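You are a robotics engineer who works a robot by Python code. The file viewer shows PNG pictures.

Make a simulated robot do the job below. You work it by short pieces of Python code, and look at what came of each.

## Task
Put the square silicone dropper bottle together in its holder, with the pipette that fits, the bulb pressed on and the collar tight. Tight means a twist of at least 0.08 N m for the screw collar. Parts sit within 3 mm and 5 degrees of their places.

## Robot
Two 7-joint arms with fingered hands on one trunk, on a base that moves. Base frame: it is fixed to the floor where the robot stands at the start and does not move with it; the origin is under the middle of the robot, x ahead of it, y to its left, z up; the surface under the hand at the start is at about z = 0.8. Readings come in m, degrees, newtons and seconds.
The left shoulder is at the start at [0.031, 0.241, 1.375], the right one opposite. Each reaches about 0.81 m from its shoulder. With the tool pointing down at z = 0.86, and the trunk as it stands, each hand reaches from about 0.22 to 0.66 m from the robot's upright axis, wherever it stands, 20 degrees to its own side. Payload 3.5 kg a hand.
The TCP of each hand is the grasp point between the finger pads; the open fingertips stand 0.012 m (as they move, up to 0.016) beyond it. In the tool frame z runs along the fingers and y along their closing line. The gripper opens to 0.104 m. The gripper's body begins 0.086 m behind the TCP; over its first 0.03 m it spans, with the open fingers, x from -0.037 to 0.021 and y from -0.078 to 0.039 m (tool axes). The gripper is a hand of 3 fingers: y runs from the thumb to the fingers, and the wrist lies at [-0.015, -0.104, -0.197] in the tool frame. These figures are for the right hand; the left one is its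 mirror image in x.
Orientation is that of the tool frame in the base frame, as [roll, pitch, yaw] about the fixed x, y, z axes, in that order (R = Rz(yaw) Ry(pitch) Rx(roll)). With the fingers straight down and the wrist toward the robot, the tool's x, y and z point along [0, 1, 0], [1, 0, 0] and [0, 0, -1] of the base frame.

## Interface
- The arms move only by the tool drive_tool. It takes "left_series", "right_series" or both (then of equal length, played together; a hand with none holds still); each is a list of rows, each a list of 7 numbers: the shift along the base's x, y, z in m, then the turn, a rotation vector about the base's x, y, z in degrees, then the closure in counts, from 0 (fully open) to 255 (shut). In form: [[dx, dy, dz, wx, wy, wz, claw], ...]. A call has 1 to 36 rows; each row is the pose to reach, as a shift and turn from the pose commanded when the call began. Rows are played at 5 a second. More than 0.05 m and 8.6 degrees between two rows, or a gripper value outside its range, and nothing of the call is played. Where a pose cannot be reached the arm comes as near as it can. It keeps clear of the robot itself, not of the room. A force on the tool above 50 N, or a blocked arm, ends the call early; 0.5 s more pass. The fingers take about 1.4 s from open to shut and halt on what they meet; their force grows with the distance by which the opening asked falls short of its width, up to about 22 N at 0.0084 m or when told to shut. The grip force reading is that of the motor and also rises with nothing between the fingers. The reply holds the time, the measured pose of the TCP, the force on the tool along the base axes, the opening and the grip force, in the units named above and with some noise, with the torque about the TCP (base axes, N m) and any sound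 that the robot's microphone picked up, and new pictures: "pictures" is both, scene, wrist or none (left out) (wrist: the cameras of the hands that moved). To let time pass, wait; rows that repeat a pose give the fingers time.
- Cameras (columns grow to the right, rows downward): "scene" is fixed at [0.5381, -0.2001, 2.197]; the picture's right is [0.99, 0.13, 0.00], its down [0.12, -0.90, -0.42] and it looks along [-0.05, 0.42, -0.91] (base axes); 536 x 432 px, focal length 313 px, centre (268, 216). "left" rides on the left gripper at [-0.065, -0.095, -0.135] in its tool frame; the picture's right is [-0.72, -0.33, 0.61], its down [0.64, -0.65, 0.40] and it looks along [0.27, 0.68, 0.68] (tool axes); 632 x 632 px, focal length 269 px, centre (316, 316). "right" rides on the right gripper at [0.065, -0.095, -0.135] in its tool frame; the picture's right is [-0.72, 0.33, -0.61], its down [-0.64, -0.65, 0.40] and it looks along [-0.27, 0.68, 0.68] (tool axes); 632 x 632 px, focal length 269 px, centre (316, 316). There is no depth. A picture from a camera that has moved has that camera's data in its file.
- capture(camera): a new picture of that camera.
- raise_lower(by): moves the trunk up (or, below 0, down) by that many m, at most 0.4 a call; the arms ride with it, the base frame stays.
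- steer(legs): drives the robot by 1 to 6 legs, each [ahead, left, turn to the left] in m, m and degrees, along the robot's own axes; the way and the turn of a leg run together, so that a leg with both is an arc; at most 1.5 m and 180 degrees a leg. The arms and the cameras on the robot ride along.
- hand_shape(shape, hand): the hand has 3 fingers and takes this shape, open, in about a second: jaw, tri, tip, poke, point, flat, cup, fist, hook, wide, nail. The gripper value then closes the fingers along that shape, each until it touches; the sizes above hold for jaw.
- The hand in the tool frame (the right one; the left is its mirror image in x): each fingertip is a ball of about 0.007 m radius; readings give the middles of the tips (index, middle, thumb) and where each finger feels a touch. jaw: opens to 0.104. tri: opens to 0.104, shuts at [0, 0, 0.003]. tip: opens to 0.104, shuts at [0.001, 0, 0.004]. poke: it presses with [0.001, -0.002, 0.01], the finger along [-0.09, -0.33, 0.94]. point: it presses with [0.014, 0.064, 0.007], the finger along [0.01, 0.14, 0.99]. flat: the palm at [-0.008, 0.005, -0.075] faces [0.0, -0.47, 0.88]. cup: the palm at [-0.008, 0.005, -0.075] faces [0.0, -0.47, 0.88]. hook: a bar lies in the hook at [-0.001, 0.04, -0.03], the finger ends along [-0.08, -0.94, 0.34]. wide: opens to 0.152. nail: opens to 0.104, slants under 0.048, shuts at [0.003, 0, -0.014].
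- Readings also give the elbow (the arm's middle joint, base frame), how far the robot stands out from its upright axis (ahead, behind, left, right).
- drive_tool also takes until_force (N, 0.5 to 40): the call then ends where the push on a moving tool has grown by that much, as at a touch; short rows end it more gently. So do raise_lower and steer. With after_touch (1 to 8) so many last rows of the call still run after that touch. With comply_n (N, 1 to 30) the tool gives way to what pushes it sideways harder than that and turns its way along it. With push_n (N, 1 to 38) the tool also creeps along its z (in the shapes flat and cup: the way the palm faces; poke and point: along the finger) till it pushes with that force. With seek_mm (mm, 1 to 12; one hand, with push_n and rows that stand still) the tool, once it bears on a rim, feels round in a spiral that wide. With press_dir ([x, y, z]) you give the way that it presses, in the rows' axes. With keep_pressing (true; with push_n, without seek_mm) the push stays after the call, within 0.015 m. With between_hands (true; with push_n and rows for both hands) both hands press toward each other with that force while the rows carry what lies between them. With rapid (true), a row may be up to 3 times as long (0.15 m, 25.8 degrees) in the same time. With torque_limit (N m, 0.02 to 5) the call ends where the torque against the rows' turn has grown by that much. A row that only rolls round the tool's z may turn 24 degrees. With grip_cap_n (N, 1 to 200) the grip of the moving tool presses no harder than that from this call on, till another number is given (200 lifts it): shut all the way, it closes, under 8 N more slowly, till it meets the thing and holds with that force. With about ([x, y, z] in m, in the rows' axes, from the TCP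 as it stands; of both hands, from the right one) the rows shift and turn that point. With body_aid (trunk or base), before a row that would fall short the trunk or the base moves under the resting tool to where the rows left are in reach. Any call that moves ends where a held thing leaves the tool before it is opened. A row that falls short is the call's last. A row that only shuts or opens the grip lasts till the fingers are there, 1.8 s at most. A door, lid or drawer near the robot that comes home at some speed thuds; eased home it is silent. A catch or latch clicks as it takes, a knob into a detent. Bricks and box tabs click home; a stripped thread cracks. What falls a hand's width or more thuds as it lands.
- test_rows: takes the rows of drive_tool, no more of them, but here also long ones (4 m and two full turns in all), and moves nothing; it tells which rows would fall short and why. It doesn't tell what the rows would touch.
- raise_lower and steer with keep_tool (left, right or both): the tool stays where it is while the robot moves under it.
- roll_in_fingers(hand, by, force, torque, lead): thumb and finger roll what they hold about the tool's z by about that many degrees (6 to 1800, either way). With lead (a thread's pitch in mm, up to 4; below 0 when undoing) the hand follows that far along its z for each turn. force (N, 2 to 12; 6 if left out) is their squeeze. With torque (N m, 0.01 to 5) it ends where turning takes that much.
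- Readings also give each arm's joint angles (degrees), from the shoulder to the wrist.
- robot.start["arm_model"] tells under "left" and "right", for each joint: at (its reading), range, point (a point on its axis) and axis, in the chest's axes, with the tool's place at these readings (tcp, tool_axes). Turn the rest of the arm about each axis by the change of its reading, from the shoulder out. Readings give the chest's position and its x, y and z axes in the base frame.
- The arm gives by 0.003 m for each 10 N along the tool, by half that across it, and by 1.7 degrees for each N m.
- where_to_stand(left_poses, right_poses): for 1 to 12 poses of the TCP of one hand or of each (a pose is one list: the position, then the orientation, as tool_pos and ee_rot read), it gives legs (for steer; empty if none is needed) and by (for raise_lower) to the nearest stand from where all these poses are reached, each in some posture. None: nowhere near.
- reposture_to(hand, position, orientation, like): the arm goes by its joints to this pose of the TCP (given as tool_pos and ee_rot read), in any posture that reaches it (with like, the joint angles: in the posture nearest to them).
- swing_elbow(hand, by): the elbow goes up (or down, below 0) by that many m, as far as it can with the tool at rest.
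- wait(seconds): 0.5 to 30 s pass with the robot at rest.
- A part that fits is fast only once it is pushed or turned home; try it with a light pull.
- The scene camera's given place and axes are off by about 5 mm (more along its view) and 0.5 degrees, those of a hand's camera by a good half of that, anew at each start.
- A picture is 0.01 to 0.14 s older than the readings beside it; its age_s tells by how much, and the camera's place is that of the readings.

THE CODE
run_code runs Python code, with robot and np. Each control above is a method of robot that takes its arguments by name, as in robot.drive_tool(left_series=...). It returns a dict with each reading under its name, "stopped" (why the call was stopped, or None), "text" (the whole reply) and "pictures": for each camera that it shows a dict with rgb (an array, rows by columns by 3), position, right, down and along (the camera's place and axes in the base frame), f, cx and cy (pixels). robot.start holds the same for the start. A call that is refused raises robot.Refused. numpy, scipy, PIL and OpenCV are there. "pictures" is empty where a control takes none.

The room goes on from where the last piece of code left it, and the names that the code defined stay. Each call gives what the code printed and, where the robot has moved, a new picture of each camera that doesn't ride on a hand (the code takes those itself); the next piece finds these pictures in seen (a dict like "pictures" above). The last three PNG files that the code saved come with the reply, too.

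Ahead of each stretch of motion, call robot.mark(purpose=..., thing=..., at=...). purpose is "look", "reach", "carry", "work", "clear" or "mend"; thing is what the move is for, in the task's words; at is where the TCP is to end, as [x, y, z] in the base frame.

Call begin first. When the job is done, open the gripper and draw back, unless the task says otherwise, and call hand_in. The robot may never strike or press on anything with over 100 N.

Request:
begin()

```text
The code runs in /workdir/runs/start0.
clock: 0.0
left_tool_pos: [0.4395, 0.2166, 1.1037]
left_ee_rot: [-179.9, 0.0, 90.0]
left_force: [0.7, -0.4, -0.2]
left_ft_torque: [0.01, -0.01, 0.01]
left_gripper_width: 0.1037
left_finger_force: 0.1
left_shape: jaw
left_fingertips: [[-0.0058, 0.0585, 0.0028], [0.0111, 0.0588, 0.0045], [-0.0007, -0.0594, 0.0021]]
left_joint angles: [21.6, 19.0, -14.0, 126.4, 13.8, -104.1, 22.9]
left_elbow: [0.152, 0.3283, 1.115]
right_tool_pos: [0.3925, -0.1168, 1.1183]
right_ee_rot: [179.9, 0.0, 90.1]
right_force: [0.4, -0.4, -0.2]
right_ft_torque: [-0.02, 0.01, 0.02]
right_gripper_width: 0.1035
right_finger_force: 0.0
right_shape: jaw
right_fingertips: [[0.0062, 0.0589, 0.0029], [-0.0108, 0.0584, 0.0042], [-0.0002, -0.0583, 0.0021]]
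right_joint angles: [18.2, -1.7, -24.6, 132.8, -10.9, -114.2, 18.2]
right_elbow: [0.1431, -0.2176, 1.0931]
trunk travel left (down, up): [-0.469, 0.285]
robot x, y, heading: [-0.0018, -0.0015, 0.5]
stands out: [0.517, 0.24, 0.396, 0.298]
chest position: [0.0113, 0.0003, 1.3762]
chest axes: [[0.9995, 0.0, -0.032], [0.0, 1.0, 0.0], [0.032, 0.0, 0.9995]]
at 0 s; pictures: scene
```

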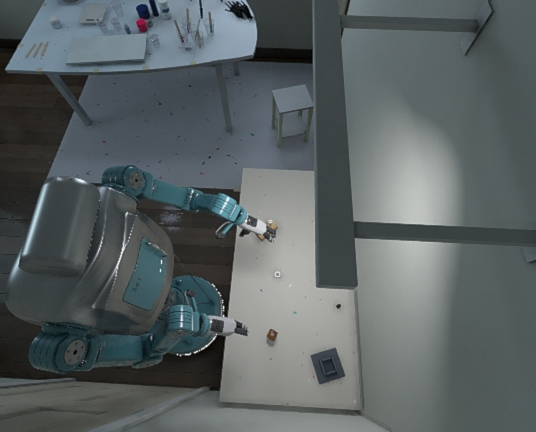

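```python
from PIL import Image
import cv2
print(robot.start.keys())
def save(p,name,scale=1,crop=None):
    im=Image.fromarray(p['rgb'])
    if crop: im=im.crop(crop)
    if scale!=1: im=im.resize((int(im.width*scale),int(im.height*scale)),Image.LANCZOS)
    im.save(name)
S=robot.capture(camera='scene'); L=robot.capture(camera='left'); R=robot.capture(camera='right')
print(S.keys()); print(S['text'])
S0=S['pictures']['scene'];L0=L['pictures']['left'];R0=R['pictures']['right']
print({k:v for k,v in L0.items() if k!='rgb'})
save(S0,'s.png',5,(200,160,380,420));save(L0,'l.png',1.6);save(R0,'r.png',1.6)
```

```text
dict_keys(['stopped', 'text', 'clock', 'left_tool_pos', 'left_ee_rot', 'left_force', 'left_ft_torque', 'left_gripper_width', 'left_finger_force', 'left_shape', 'left_fingertips', 'left_joint angles', 'left_elbow', 'right_tool_pos', 'right_ee_rot', 'right_force', 'right_ft_torque', 'right_gripper_width', 'right_finger_force', 'right_shape', 'right_fingertips', 'right_joint angles', 'right_elbow', 'trunk travel left (down, up)', 'robot x, y, heading', 'stands out', 'chest position', 'chest axes', 'pictures', 'arm_model'])
dict_keys(['stopped', 'text', 'taken', 'pictures'])
taken
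{'position': array([0.3459, 0.1512, 1.2388]), 'right': array([-0.3261, -0.7184, -0.6145]), 'down': array([-0.6535,  0.641 , -0.4026]), 'along': array([ 0.6832,  0.2703, -0.6785]), 'f': 268.7, 'cx': 316.0, 'cy': 316.0, 'age_s': 0.032}
at 0 s; pictures: s.png, l.png, r.png
```

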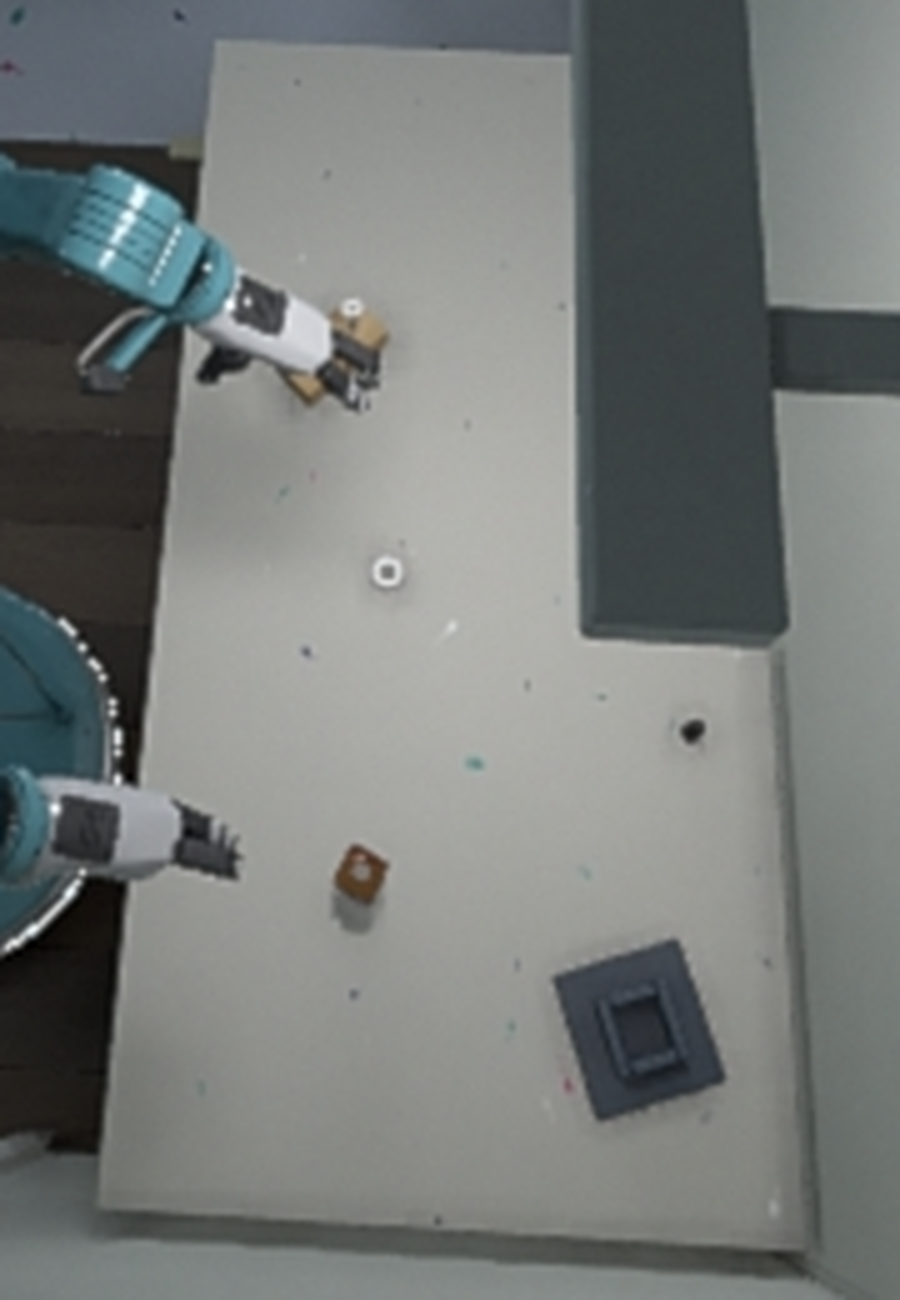

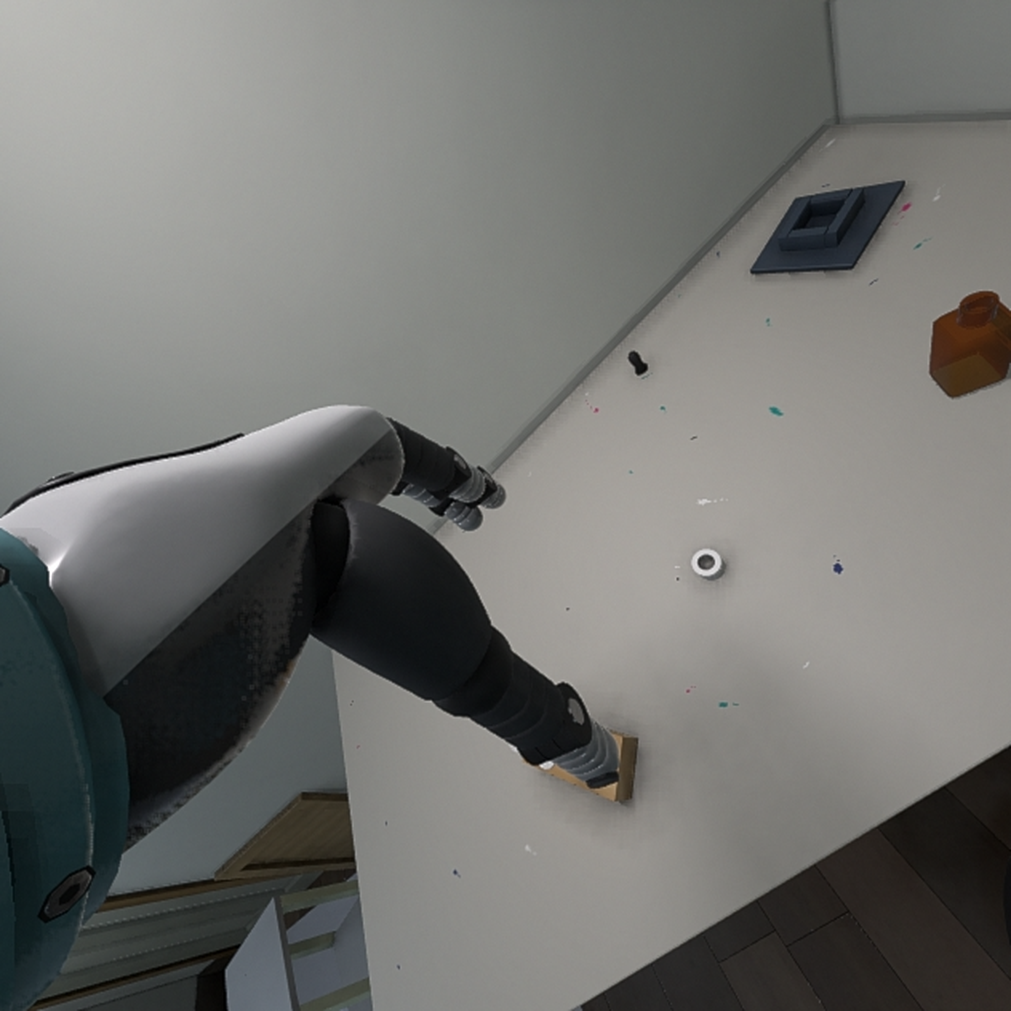

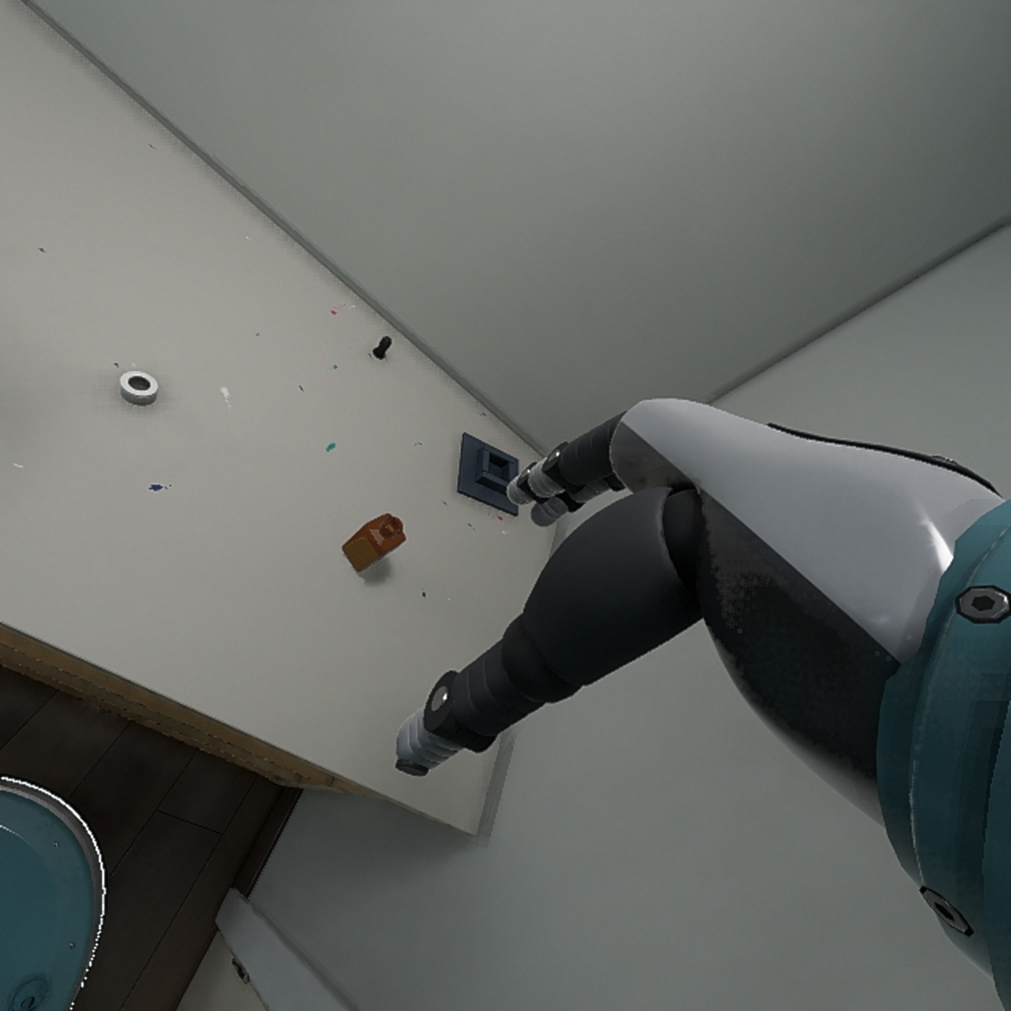

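```python
from scipy.spatial.transform import Rotation as Rot
np.set_printoptions(precision=4,suppress=True)
def ray(p,u,v):
    d=np.array(p['along'])+(u-p['cx'])/p['f']*np.array(p['right'])+(v-p['cy'])/p['f']*np.array(p['down'])
    return np.array(p['position']),d/np.linalg.norm(d)
def onz(p,u,v,z):
    o,d=ray(p,u,v); return o+d*(z-o[2])/d[2]
def proj(p,X):
    r=np.array(X)-np.array(p['position']); z=r@np.array(p['along'])
    return np.array([p['cx']+p['f']*(r@np.array(p['right']))/z,p['cy']+p['f']*(r@np.array(p['down']))/z])
def tri(obs):
    A=np.zeros((3,3));b=np.zeros(3)
    for p,u,v in obs:
        o,d=ray(p,u,v);M=np.eye(3)-np.outer(d,d);A+=M;b+=M@o
    X=np.linalg.solve(A,b)
    return X,[np.round(proj(p,X)-[u,v],1) for p,u,v in obs]
def avg(cam,n=6):
    ps=[robot.capture(camera=cam)['pictures'][cam] for i in range(n)]
    p=dict(ps[0]); p['rgb']=np.mean([q['rgb'].astype(float) for q in ps],0).round().astype(np.uint8)
    for k in ['position','right','down','along']: p[k]=np.mean([np.array(q[k]) for q in ps],0)
    return p
from PIL import ImageDraw
def zoom(p,c,h,size=600,gamma=1.0,marks=None,step=10):
    x0=int(round(c[0]-h));y0=int(round(c[1]-h))
    a=p['rgb']
    if gamma!=1: a=(255*(a/255.)**gamma).astype(np.uint8)
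    im=Image.fromarray(a).crop((x0,y0,x0+2*h,y0+2*h)).resize((size,size),Image.BICUBIC)
    s=size/(2*h); d=ImageDraw.Draw(im)
    for u in range((x0//step+1)*step,x0+2*h,step):
        X=(u-x0+0.5)*s; d.line([X,0,X,8],fill=(255,0,0)); d.text((X+2,8),str(u),fill=(255,255,0))
    for v in range((y0//step+1)*step,y0+2*h,step):
        Y=(v-y0+0.5)*s; d.line([0,Y,8,Y],fill=(255,0,0)); d.text((9,Y-5),str(v),fill=(255,255,0))
    if marks is not None:
        for m in marks:
            X=(m[0]-x0+0.5)*s;Y=(m[1]-y0+0.5)*s; d.ellipse([X-1.5,Y-1.5,X+1.5,Y+1.5],fill=(0,255,0))
    return im
def sheet(ims,name,cols=2):
    w,h=ims[0].size; rows=(len(ims)+cols-1)//cols
    o=Image.new('RGB',(w*cols,h*rows))
    for i,m in enumerate(ims): o.paste(m,((i%cols)*w,(i//cols)*h))
    o.save(name)
S0=avg('scene',10);L0=avg('left');R0=avg('right')
sheet([zoom(S0,(268,230),22),zoom(S0,(272,336),16),zoom(S0,(328,366),24),zoom(S0,(308,290),40)],'a.png')
sheet([zoom(L0,(362,475),45),zoom(L0,(600,215),40),zoom(L0,(517,141),52,gamma=.6),zoom(L0,(398,227),16),zoom(L0,(442,352),16)],'b.png',3)
sheet([zoom(R0,(234,340),28),zoom(R0,(305,296),32,gamma=.6),zoom(R0,(238,217),16),zoom(R0,(87,242),20)],'c.png')
print(robot.start['arm_model'])
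print({k:v for k,v in S0.items() if k!='rgb'})
```

```text
{'left': {'at': [21.6, 19.05, -13.96, 126.38, 13.78, -104.1, 22.88], 'range': [[-66.0, 170.0], [-23.0, 147.0], [-147.0, 147.0], [2.0, 144.0], [-164.0, 164.0], [-115.0, 115.0], [-172.0, 172.0]], 'point': [[0.02, 0.1735, 0.0], [0.02, 0.2405, 0.0], [0.0515, 0.27, -0.0795], [0.1517, 0.3324, -0.2569], [0.224, 0.3024, -0.2056], [0.3269, 0.231, -0.0636], [0.3614, 0.231, -0.1064]], 'axis': [[0.0, -1.0, 0.0], [0.9298, 0.0, 0.3681], [-0.348, -0.3263, 0.8789], [-0.1077, -0.9173, -0.3833], [-0.5433, 0.3772, -0.75], [-0.303, -0.9213, -0.2438], [-0.627, 0.0001, 0.779]], 'slides': [False, False, False, False, False, False, False], 'tcp': [0.4376, 0.2159, -0.2574], 'tool_axes': [[0.0001, 1.0, 0.0], [0.9995, -0.0001, 0.0319], [0.0319, 0.0, -0.9995]]}, 'right': {'at': [18.23, -1.74, -24.61, 132.84, -10.88, -114.22, 18.18], 'range': [[-66.0, 170.0], [-23.0, 147.0], [-147.0, 147.0], [2.0, 144.0], [-164.0, 164.0], [-115.0, 115.0], [-172.0, 172.0]], 'point': [[0.02, -0.1735, 0.0], [0.02, -0.2405, 0.0], [0.0483, -0.2378, -0.0859], [0.139, -0.2194, -0.2778], [0.1996, -0.1853, -0.2152], [0.2787, -0.1314, -0.0518], [0.3132, -0.1314, -0.0947]], 'axis': [[0.0, -1.0, 0.0], [-0.9498, 0.0, -0.3128], [0.3126, 0.0303, -0.9494], [0.4041, -0.9088, 0.1041], [0.4178, 0.2846, 0.8628], [0.2432, -0.95, 0.1956], [0.627, 0.0001, -0.779]], 'slides': [False, False, False, False, False, False, False], 'tcp': [0.3894, -0.1163, -0.2456], 'tool_axes': [[-0.0001, 1.0, 0.0], [0.9995, 0.0001, 0.0319], [0.0319, 0.0, -0.9995]]}}
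{'position': array([ 0.5381, -0.2001,  2.197 ]), 'right': array([0.9915, 0.1299, 0.    ]), 'down': array([ 0.1178, -0.899 , -0.4218]), 'along': array([-0.0548,  0.4183, -0.9067]), 'f': 313.3, 'cx': 268.0, 'cy': 216.0, 'age_s': 0.118}
at 0 s; pictures: a.png, b.png, c.png
```

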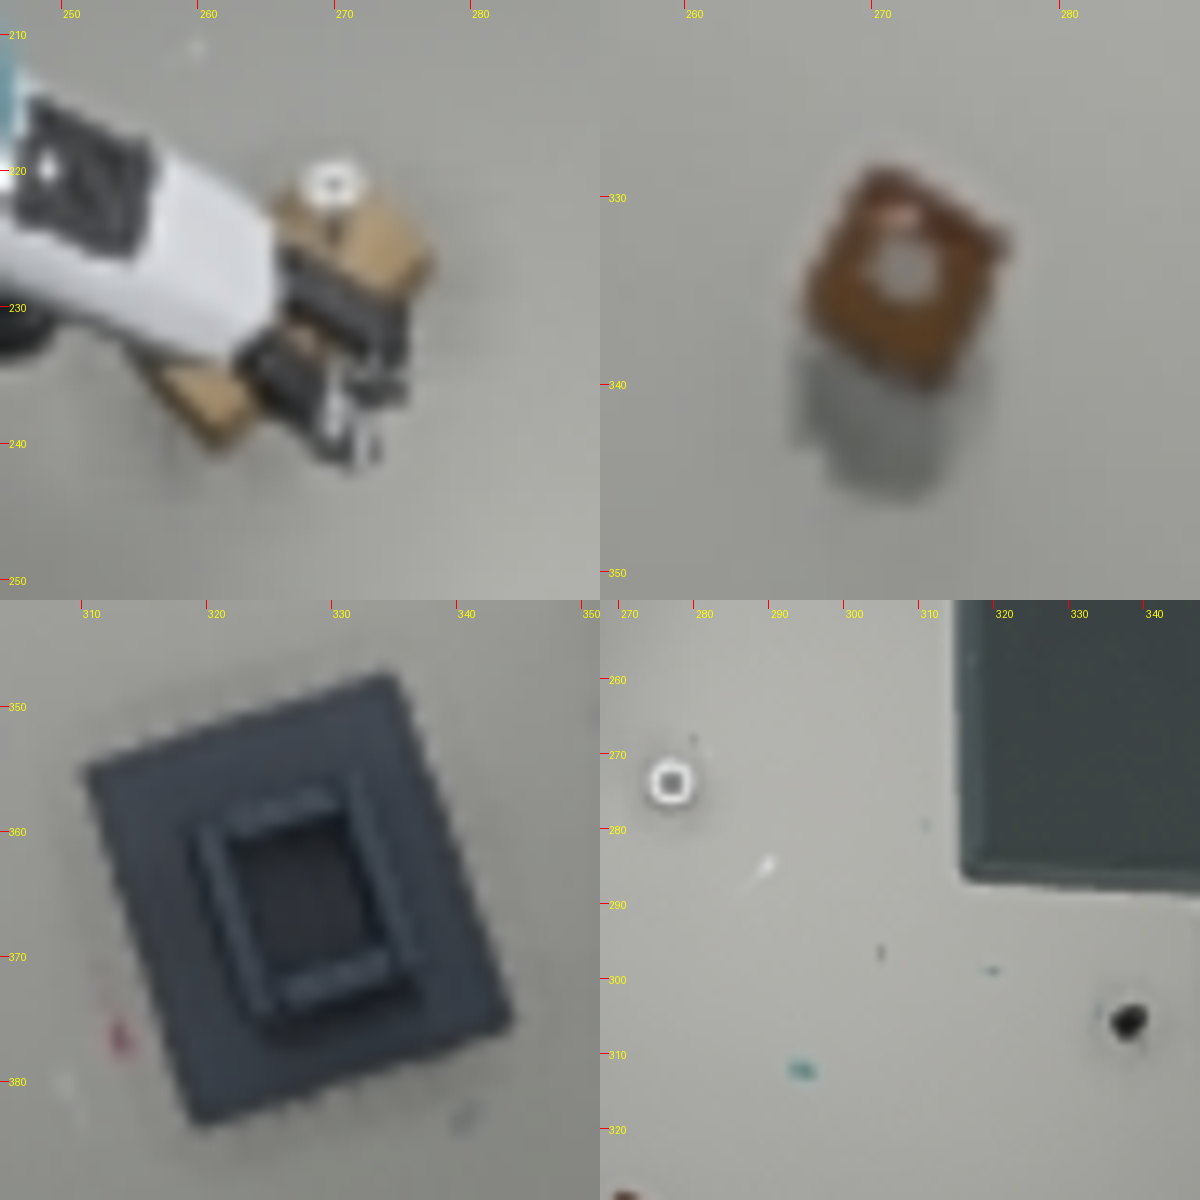

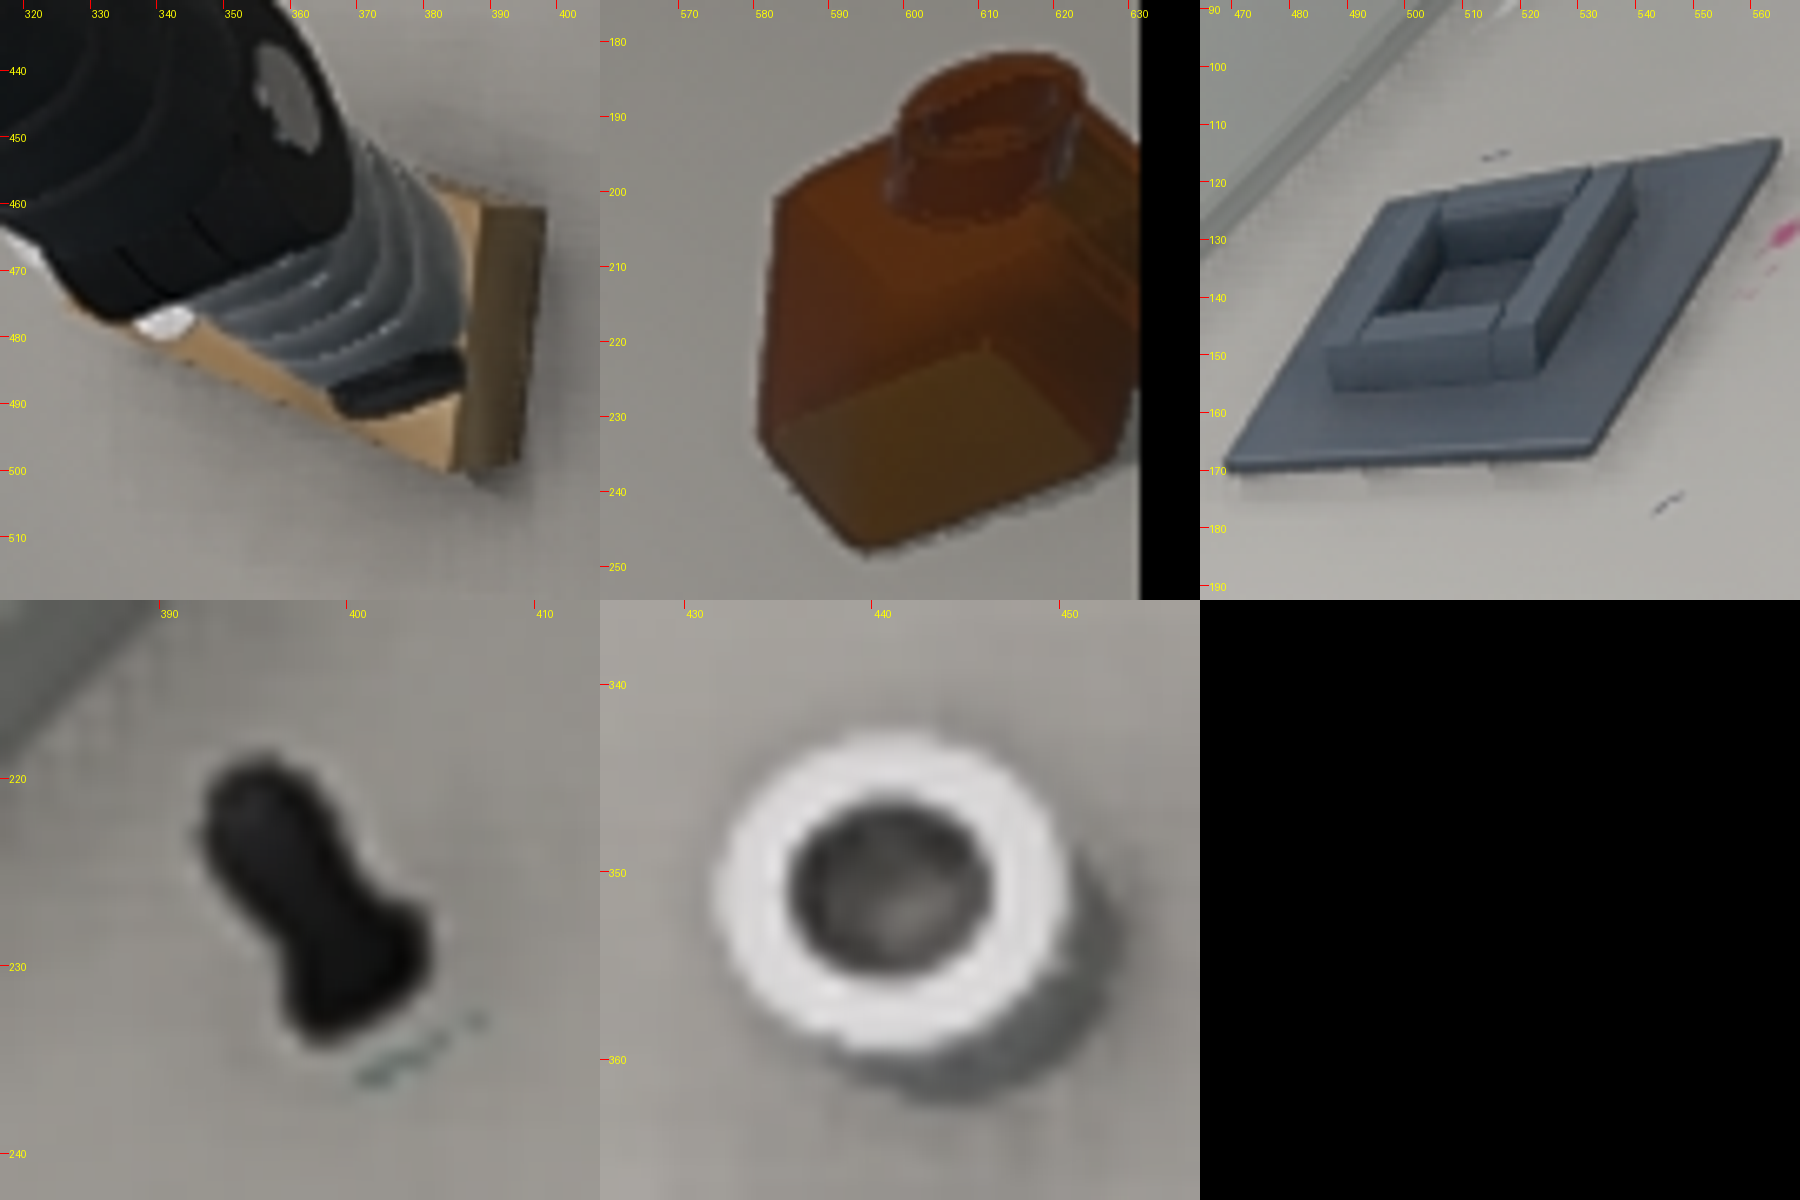

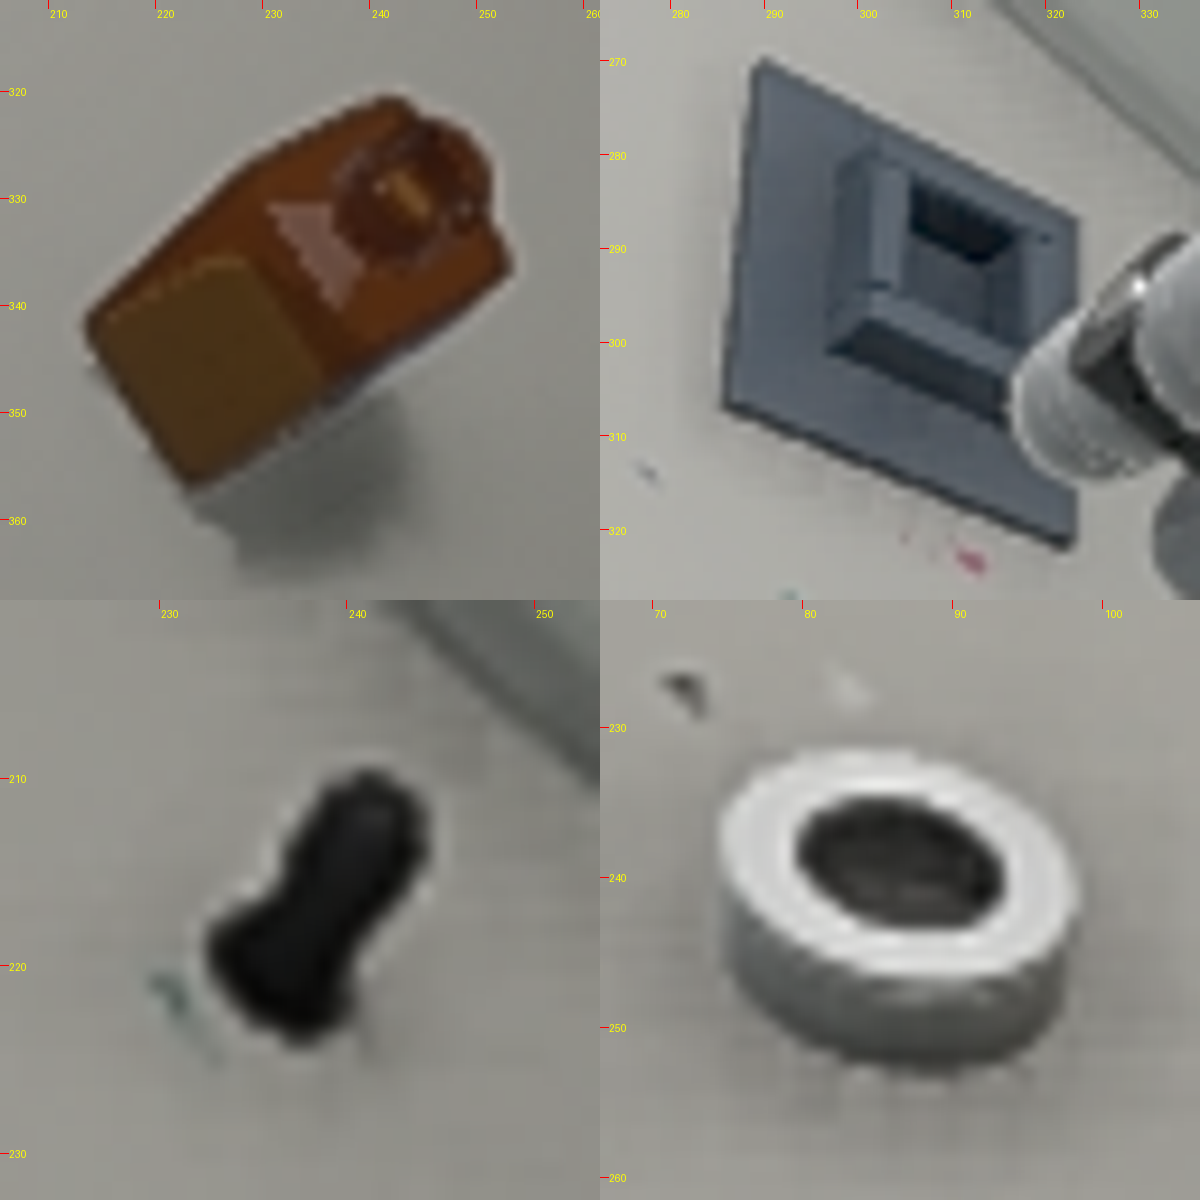

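```python
def ray(p,u,v):
    d=np.array(p['along'])+(u+.5-p['cx'])/p['f']*np.array(p['right'])+(v+.5-p['cy'])/p['f']*np.array(p['down'])
    return np.array(p['position']),d/np.linalg.norm(d)
def proj(p,X):
    r=np.array(X)-np.array(p['position']); z=r@np.array(p['along'])
    return np.stack([p['cx']-.5+p['f']*(r@np.array(p['right']))/z,p['cy']-.5+p['f']*(r@np.array(p['down']))/z],-1)
print('collar top',tri([(S0,277,273.7),(L0,441,351),(R0,86.5,239)]))
print('green spot',tri([(S0,294.5,312.2),(L0,484.3,256.5),(R0,206,279)]))
print('blue spot',tri([(S0,261,290),(L0,523.3,355),(R0,97,304)]))
print('pink spot',tri([(S0,313,376.6),(L0,566,129.3),(R0,312,323)]))
print('bulb base',tri([(S0,337.5,306),(L0,400.3,230.2),(R0,236.5,220.3)]))
print('bulb top',tri([(S0,338.5,305.3),(L0,395.5,221.5),(R0,241.3,212.3)]))
print('neck top',tri([(S0,271.7,333.8),(L0,611.7,188),(R0,245.8,328.3)]))
print('holder c1',tri([(S0,310,355),(L0,532.5,165.8),(R0,286,306)]))
print('holder c2',tri([(S0,335,347),(L0,469,168.6),(R0,289.7,269.8)]))
print('holder c3',tri([(S0,344.7,375.5),(L0,497,123.5),(R0,323.5,286.8)]))
print('holder c4',tri([(S0,319,384),(L0,565,112.5),(R0,323,321)]))
print('pip',onz(S0,270,221,0.88),onz(L0,341,477,0.88),tri([(S0,270,221),(L0,341,477)]))
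print('rack',onz(S0,261.5,240,0.84),onz(S0,277,227,0.84),onz(L0,388.5,460,0.84),onz(L0,385,500,0.84))
print('table',[onz(S0,u,v,0.8) for u,v in [(243,168),(220,402),(361,410),(355,290)]])
save(S0,'s.png',2.5)
```

```text
collar top (array([0.5336, 0.1587, 0.8164]), [array([-0.1, -0.3]), array([-1.1, -1.8]), array([-1.2,  1.5])])
green spot (array([0.6284, 0.0057, 0.7994]), [array([ 0. , -0.2]), array([-0.8, -1. ]), array([-0.5,  1. ])])
blue spot (array([0.4713, 0.0815, 0.7982]), [array([-0.2, -0.3]), array([-2.2, -2.2]), array([-0.8,  1.9])])
pink spot (array([ 0.7244, -0.2306,  0.8004]), [array([ 0. , -0.2]), array([-1.1, -1.1]), array([-0.5,  1. ])])
bulb base (array([0.811 , 0.0556, 0.802 ]), [array([ 0.1, -0.3]), array([-0.1, -1.2]), array([-0.8,  0.7])])
bulb top (array([0.8093, 0.0547, 0.8312]), [array([ 0.1, -0.5]), array([-0., -1.]), array([-0.4,  1. ])])
neck top (array([ 0.5413, -0.1004,  0.8844]), [array([-0.1, -0.2]), array([-2.2, -0.9]), array([-0.3,  1.2])])
holder c1 (array([ 0.7062, -0.1538,  0.8056]), [array([ 0. , -0.3]), array([-1. , -0.9]), array([-0.3,  1.1])])
holder c2 (array([ 0.8051, -0.1115,  0.8068]), [array([-0. , -0.1]), array([-0.8, -0.8]), array([-0.5,  0.7])])
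holder c3 (array([ 0.8474, -0.2107,  0.8069]), [array([-0. , -0.1]), array([-0.7, -0.8]), array([-0.4,  0.6])])
holder c4 (array([ 0.7487, -0.2527,  0.8066]), [array([ 0.1, -0.3]), array([-1.2, -0.7]), array([-0.2,  1.1])])
pip [0.4735 0.3813 0.88  ] [0.441  0.3665 0.88  ] (array([0.4682, 0.427 , 0.7781]), [array([-0. , -0.1]), array([ 0.2, -0.4])])
rack [0.4448 0.2989 0.84  ] [0.5081 0.3727 0.84  ] [0.4372 0.3089 0.84  ] [0.3997 0.339  0.84  ]
table [array([0.2891, 0.7024, 0.8   ]), array([ 0.3752, -0.3649,  0.8   ]), array([ 0.9138, -0.3209,  0.8   ]), array([0.8851, 0.134 , 0.8   ])]
at 0 s; pictures: s.png
```

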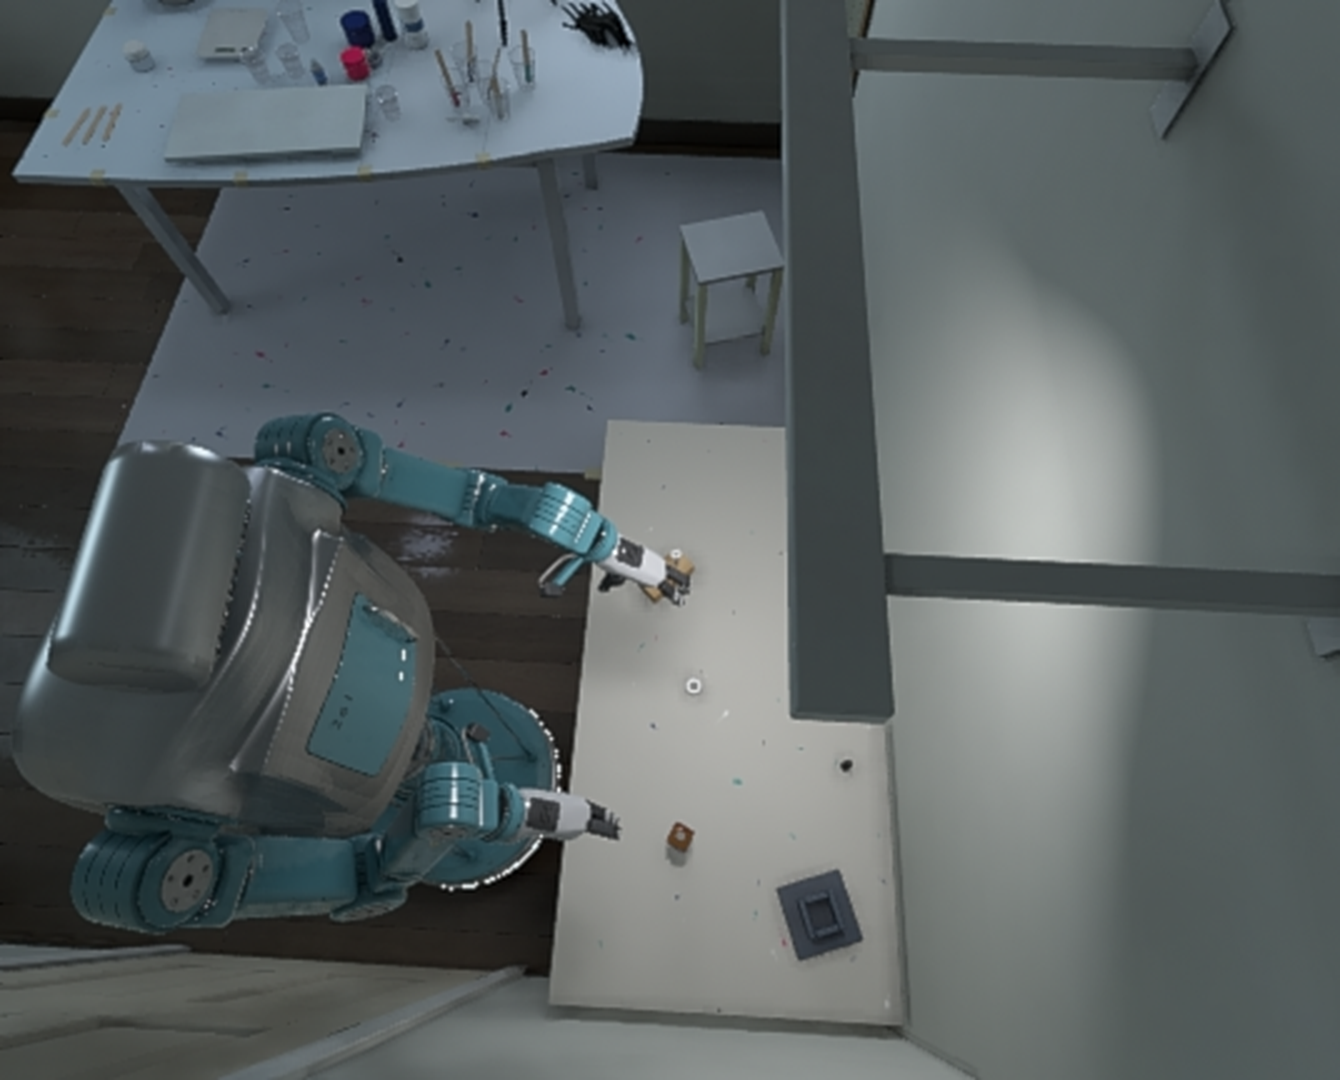

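```python
print('floor pts',onz(R0,297/1.6,788/1.6,0),onz(R0,0,665/1.6,0),onz(R0,0,625/1.6,0.8),onz(R0,480/1.6,836/1.6,0.8))
print('base',[onz(S0,u,v,0.25) for u,v in [(223,315),(190,277),(185,355)]])
print('wall', onz(R0,300/1.6,792/1.6,0),onz(R0,245/1.6,893/1.6,0))
def P(x,y,z,yaw=0): return [x,y,z,180,0,90+yaw]
for name,kw in dict(
 r1=dict(right_poses=[P(.541,-.1,.86,-19),P(.777,-.182,.87,23),P(.777,-.182,.93,23)]),
 r2=dict(right_poses=[P(.541,-.1,.86,-19),P(.777,-.182,.87,23),P(.777,-.182,.95,0),P(.811,.056,.82,20),P(.534,.159,.81,30)]),
 r3=dict(right_poses=[P(.541,-.1,.86,-19),P(.777,-.182,.87,23),P(.777,-.182,.99,0),P(.811,.056,.82,20),P(.534,.159,.81,30),P(.46,.34,.88,50),P(.46,.34,.98,50)]),
 b=dict(right_poses=[P(.541,-.1,.86,-19),P(.777,-.182,.87,23),P(.777,-.182,.95,0),P(.811,.056,.82,20)],left_poses=[P(.46,.34,.88,0),P(.777,-.182,.99,-35),P(.777,-.182,.89,-35)]),
 ).items():
    r=robot.where_to_stand(**kw); print(name,r['text'])
sheet([zoom(R0,(110,470),110,900,gamma=.5,step=20),zoom(L0,(500,540),130,900,gamma=.5,step=20)],'a.png')
```

```text
floor pts [ 0.3974 -0.3976  0.    ] [0.3463 0.2207 0.    ] [0.3349 0.067  0.8   ] [ 0.3715 -0.3693  0.8   ]
base [array([0.2421, 0.0138, 0.25  ]), array([-0.0068,  0.2125,  0.25  ]), array([ 0.0695, -0.2289,  0.25  ])]
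wall [ 0.3936 -0.4089  0.    ] [ 0.2095 -0.417   0.    ]
r1 legs: [[0.075, -0.075, 0.0], [0.0, 0.0, 15.0]]
by: -0.3
r2 legs: [[0.075, -0.075, 0.0], [0.0, 0.0, 15.0]]
by: -0.4
r3 legs: [[0.075, 0.0, 0.0], [0.0, 0.0, 60.0]]
by: -0.1
b legs: None
by: None
at 0 s; pictures: scene, a.png
```

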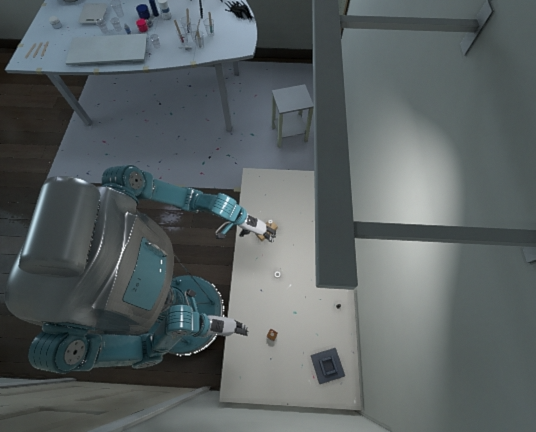

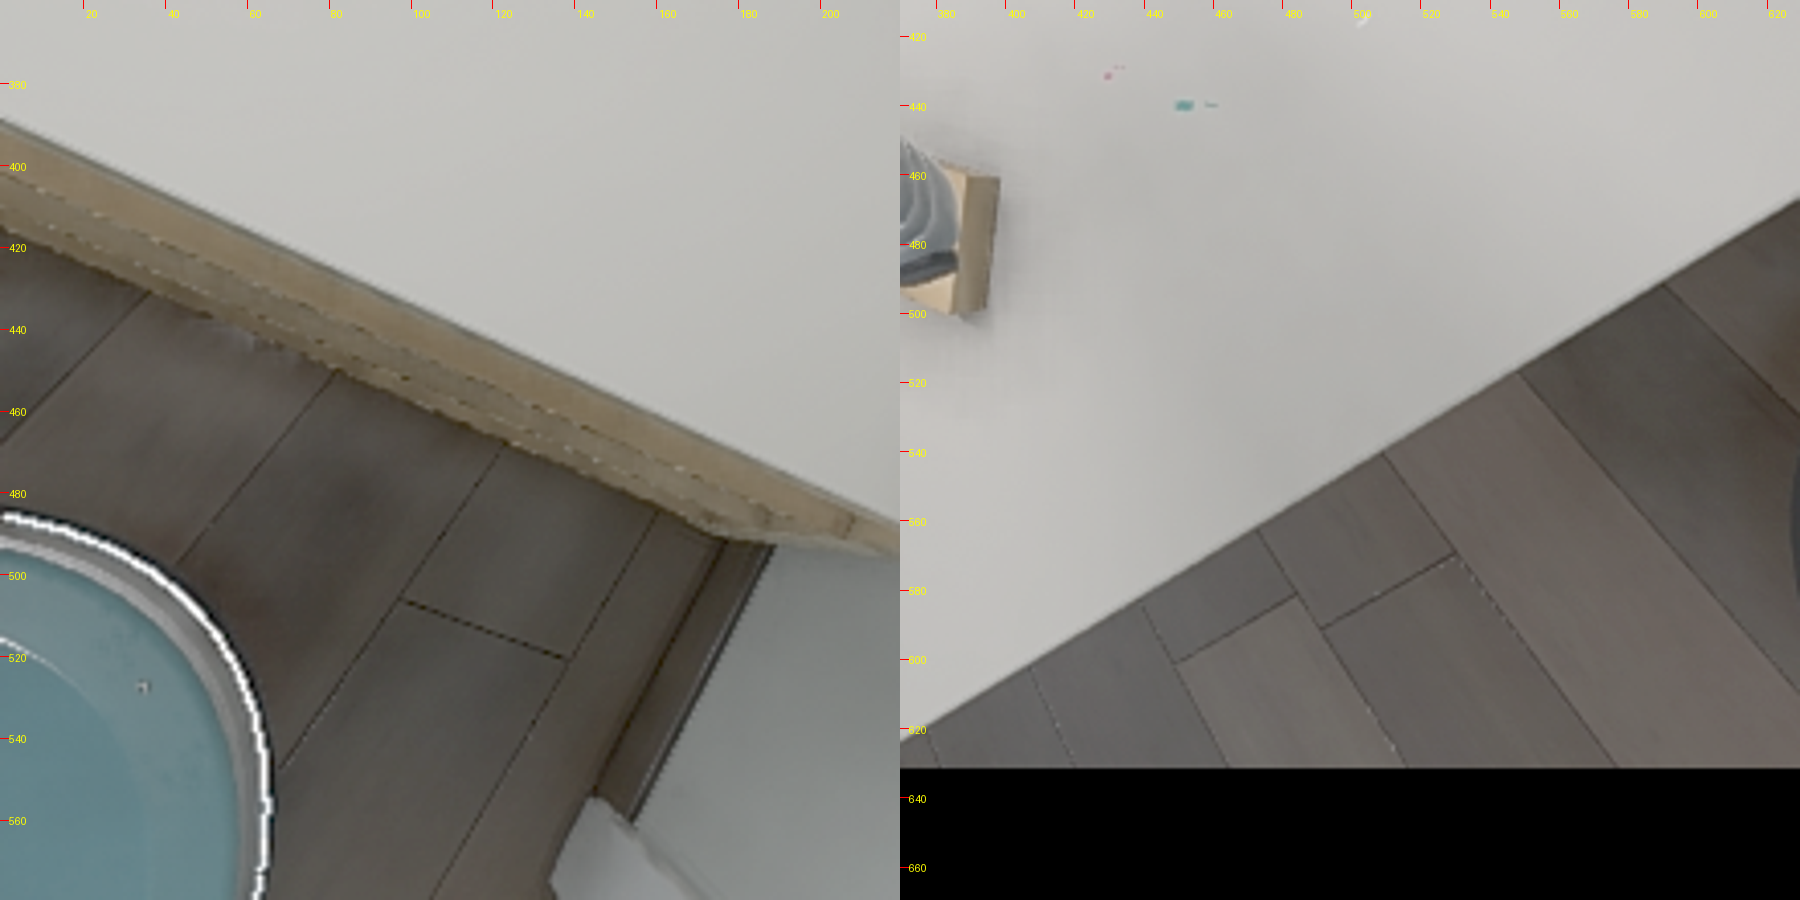

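```python
from scipy.optimize import least_squares
AM=robot.start['arm_model']
def fk(side,q,all=False):
    m=AM[side]; R=np.eye(3); t=np.zeros(3); pts=[]
    for i in range(7):
        a=np.array(m['axis'][i]); a=a/np.linalg.norm(a); p=np.array(m['point'][i])
        pts.append(R@p+t)
        Ri=Rot.from_rotvec(a*np.radians(q[i]-m['at'][i])).as_matrix()
        t=t+R@(p-Ri@p); R=R@Ri
    T=R@np.array(m['tcp'])+t; A=R@np.array(m['tool_axes']).T
    return (T,A,np.array(pts)) if all else (T,A)
def Rdown(yaw): return Rot.from_euler('xyz',[180,0,90+yaw],degrees=True).as_matrix()
CH=np.array(robot.start['chest axes']).T
def ik(side,pos,Rm,stand,q0=None):
    bx,by_,h,dz=stand
    Rb=Rot.from_euler('z',h,degrees=True).as_matrix(); Rc=Rb@CH; c=np.array([bx,by_,0])+Rb@np.array([0.0113,0,1.3762+dz])
    p=Rc.T@(np.array(pos)-c); Rt=Rc.T@Rm
    rg=np.array(AM[side]['range']); mid=rg.mean(1); hw=(rg[:,1]-rg[:,0])/2
    def f(q):
        T,A=fk(side,q)
        return np.r_[(T-p)*1000,Rot.from_matrix(A@Rt.T).as_rotvec()*200,0.3*((q-mid)/hw)**3,0.003*(q[1]-20)]
    s=least_squares(f,AM[side]['at'] if q0 is None else q0,bounds=(rg[:,0],rg[:,1]),max_nfev=60)
    T,A,pts=fk(side,s.x,True)
    return s.x,np.linalg.norm(s.fun[:6]),(Rc@pts[3]+c)
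tg=[('bottle71',(.541,-.1,.86),71),('bottle-19',(.541,-.1,.86),-19),('hold',(.777,-.182,.865),23),('holdhi',(.777,-.182,.99),10),('hold0',(.777,-.182,.89),0),('bulb',(.811,.056,.82),20),('collar',(.534,.159,.81),45),('pip',(.46,.34,.89),60),('piphi',(.46,.34,.99),60)]
for stand in [(0.08,0,35,-0.15),(0.08,0,45,-0.15),(0.08,0,55,-0.1)]:
    print(stand)
    for n,p,y in tg:
        q,e,el=ik('right',p,Rdown(y),stand); print('  ',n,q.round(0),round(e,2),el.round(2))
```

```text
(0.08, 0, 35, -0.15)
   bottle71 [ -9.  16.  30. 124.  51. -95. -43.] 0.0 [ 0.28 -0.28  0.94]
   bottle-19 [ -10.   13.    1.  135.  -19. -102.   51.] 0.0 [ 0.26 -0.25  0.93]
   hold [ 18.  31.  26.  82.  30. -75. -16.] 0.0 [ 0.42 -0.26  0.99]
   holdhi [ 23.  47.  15.  94.  33. -89.  14.] 0.0 [ 0.45 -0.31  1.05]
   hold0 [ 19.  29.  22.  90.  13. -80.  12.] 0.0 [ 0.42 -0.25  0.99]
   bulb [ 45.  16.  -4.  50.   9. -56.  10.] 0.0 [ 0.47 -0.12  1.03]
   collar [ 18.  18. -33. 104.   8. -73.  27.] 0.0 [ 0.37 -0.18  0.95]
   pip [ 43.  -3. -48.  81.  13. -77.  26.] 0.01 [ 0.4  -0.03  1.01]
   piphi [ 51.  -6. -42.  88.  16. -92.  25.] 0.01 [0.41 0.   1.05]
(0.08, 0, 45, -0.15)
   bottle71 [-26.  19.  41. 128.  60. -85. -40.] 0.0 [ 0.28 -0.31  0.97]
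   bottle-19 [-21.   8.  14. 142. -17. -99.  50.] 0.0 [ 0.25 -0.25  0.94]
   hold [ -2.  38.  38.  89.  39. -72. -10.] 0.0 [ 0.42 -0.28  1.  ]
   holdhi [ 14.  38.  43. 102.  25. -98.   1.] 0.01 [ 0.46 -0.24  1.01]
   hold0 [ -0.  37.  35.  97.  22. -79.  19.] 0.0 [ 0.42 -0.28  0.99]
   bulb [ 30.  27.   2.  67.  14. -62.  15.] 0.0 [ 0.48 -0.14  1.  ]
   collar [  5.  17. -17. 113.   4. -76.  22.] 0.0 [ 0.36 -0.17  0.94]
   pip [ 33.   0. -34.  93.   5. -84.  21.] 0.0 [ 0.39 -0.01  0.98]
   piphi [ 46.   2. -36.  99.  14. -99.  27.] 0.0 [0.43 0.01 1.02]
(0.08, 0, 55, -0.1)
   bottle71 [-38.  11.  49. 123.  63. -73. -50.] 0.0 [ 0.26 -0.3   1.04]
   bottle-19 [-38.  10.  20. 138. -14. -86.  66.] 0.0 [ 0.25 -0.28  1.03]
   hold [-19.  34.  51.  86.  45. -62. -13.] 0.0 [ 0.41 -0.27  1.05]
   holdhi [ -7.  35.  61. 103.  30. -89.  -0.] 0.01 [ 0.44 -0.24  1.04]
   hold0 [-14.  30.  51.  96.  23. -71.  15.] 0.0 [ 0.4  -0.25  1.03]
   bulb [ 17.  26.  21.  69.  12. -57.   9.] 0.0 [ 0.47 -0.12  1.03]
   collar [ -7.  23. -10. 112.   3. -66.  30.] 0.0 [ 0.38 -0.19  0.99]
   pip [ 24.  11. -31.  99.   5. -79.  28.] 0.0 [ 0.41 -0.03  1.01]
   piphi [ 31.   6. -25. 108.   5. -97.  22.] 0.0 [0.41 0.01 1.02]
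at 0 s; pictures: none, as the robot has not moved
```

```python
robot.mark(purpose='reach',thing='square silicone dropper bottle',at=[0.541,-0.100,0.858])
r=robot.steer(legs=[[0.078,-0.01,40]]); print(r['text'])
S1=avg('scene',8);L1=avg('left');R1=avg('right')
save(L1,'l.png',1.6);save(R1,'r.png',1.6)
```

```text
clock: 2.2
left_tool_pos: [0.2719, 0.4655, 1.1058]
left_ee_rot: [180.0, 0.0, 130.1]
left_force: [0.5, 0.5, -0.2]
left_ft_torque: [-0.05, 0.0, 0.04]
left_gripper_width: 0.1037
left_finger_force: 0.0
left_shape: jaw
left_fingertips: [[-0.0058, 0.0585, 0.0028], [0.0111, 0.0588, 0.0045], [-0.0007, -0.0594, 0.0021]]
left_joint angles: [21.6, 19.0, -13.9, 126.4, 13.8, -104.1, 22.9]
left_elbow: [-0.0254, 0.3742, 1.1146]
right_tool_pos: [0.4509, 0.1823, 1.117]
right_ee_rot: [179.9, 0.1, 130.1]
right_force: [0.3, 0.1, 0.2]
right_ft_torque: [-0.02, 0.01, -0.01]
right_gripper_width: 0.1035
right_finger_force: 0.2
right_shape: jaw
right_fingertips: [[0.0062, 0.0589, 0.0029], [-0.0108, 0.0584, 0.0042], [-0.0002, -0.0583, 0.0021]]
right_joint angles: [18.3, -1.7, -24.6, 132.8, -10.9, -114.3, 18.2]
right_elbow: [0.3269, -0.0584, 1.0929]
trunk travel left (down, up): [-0.469, 0.285]
robot x, y, heading: [0.0765, 0.0136, 40.3]
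stands out: [0.517, 0.24, 0.396, 0.298]
chest position: [0.0838, 0.0251, 1.375]
chest axes: [[0.7631, 0.6455, -0.0321], [-0.6458, 0.7635, -0.0003], [0.0243, 0.021, 0.9995]]
at 2 s; pictures: scene, l.png, r.png
```

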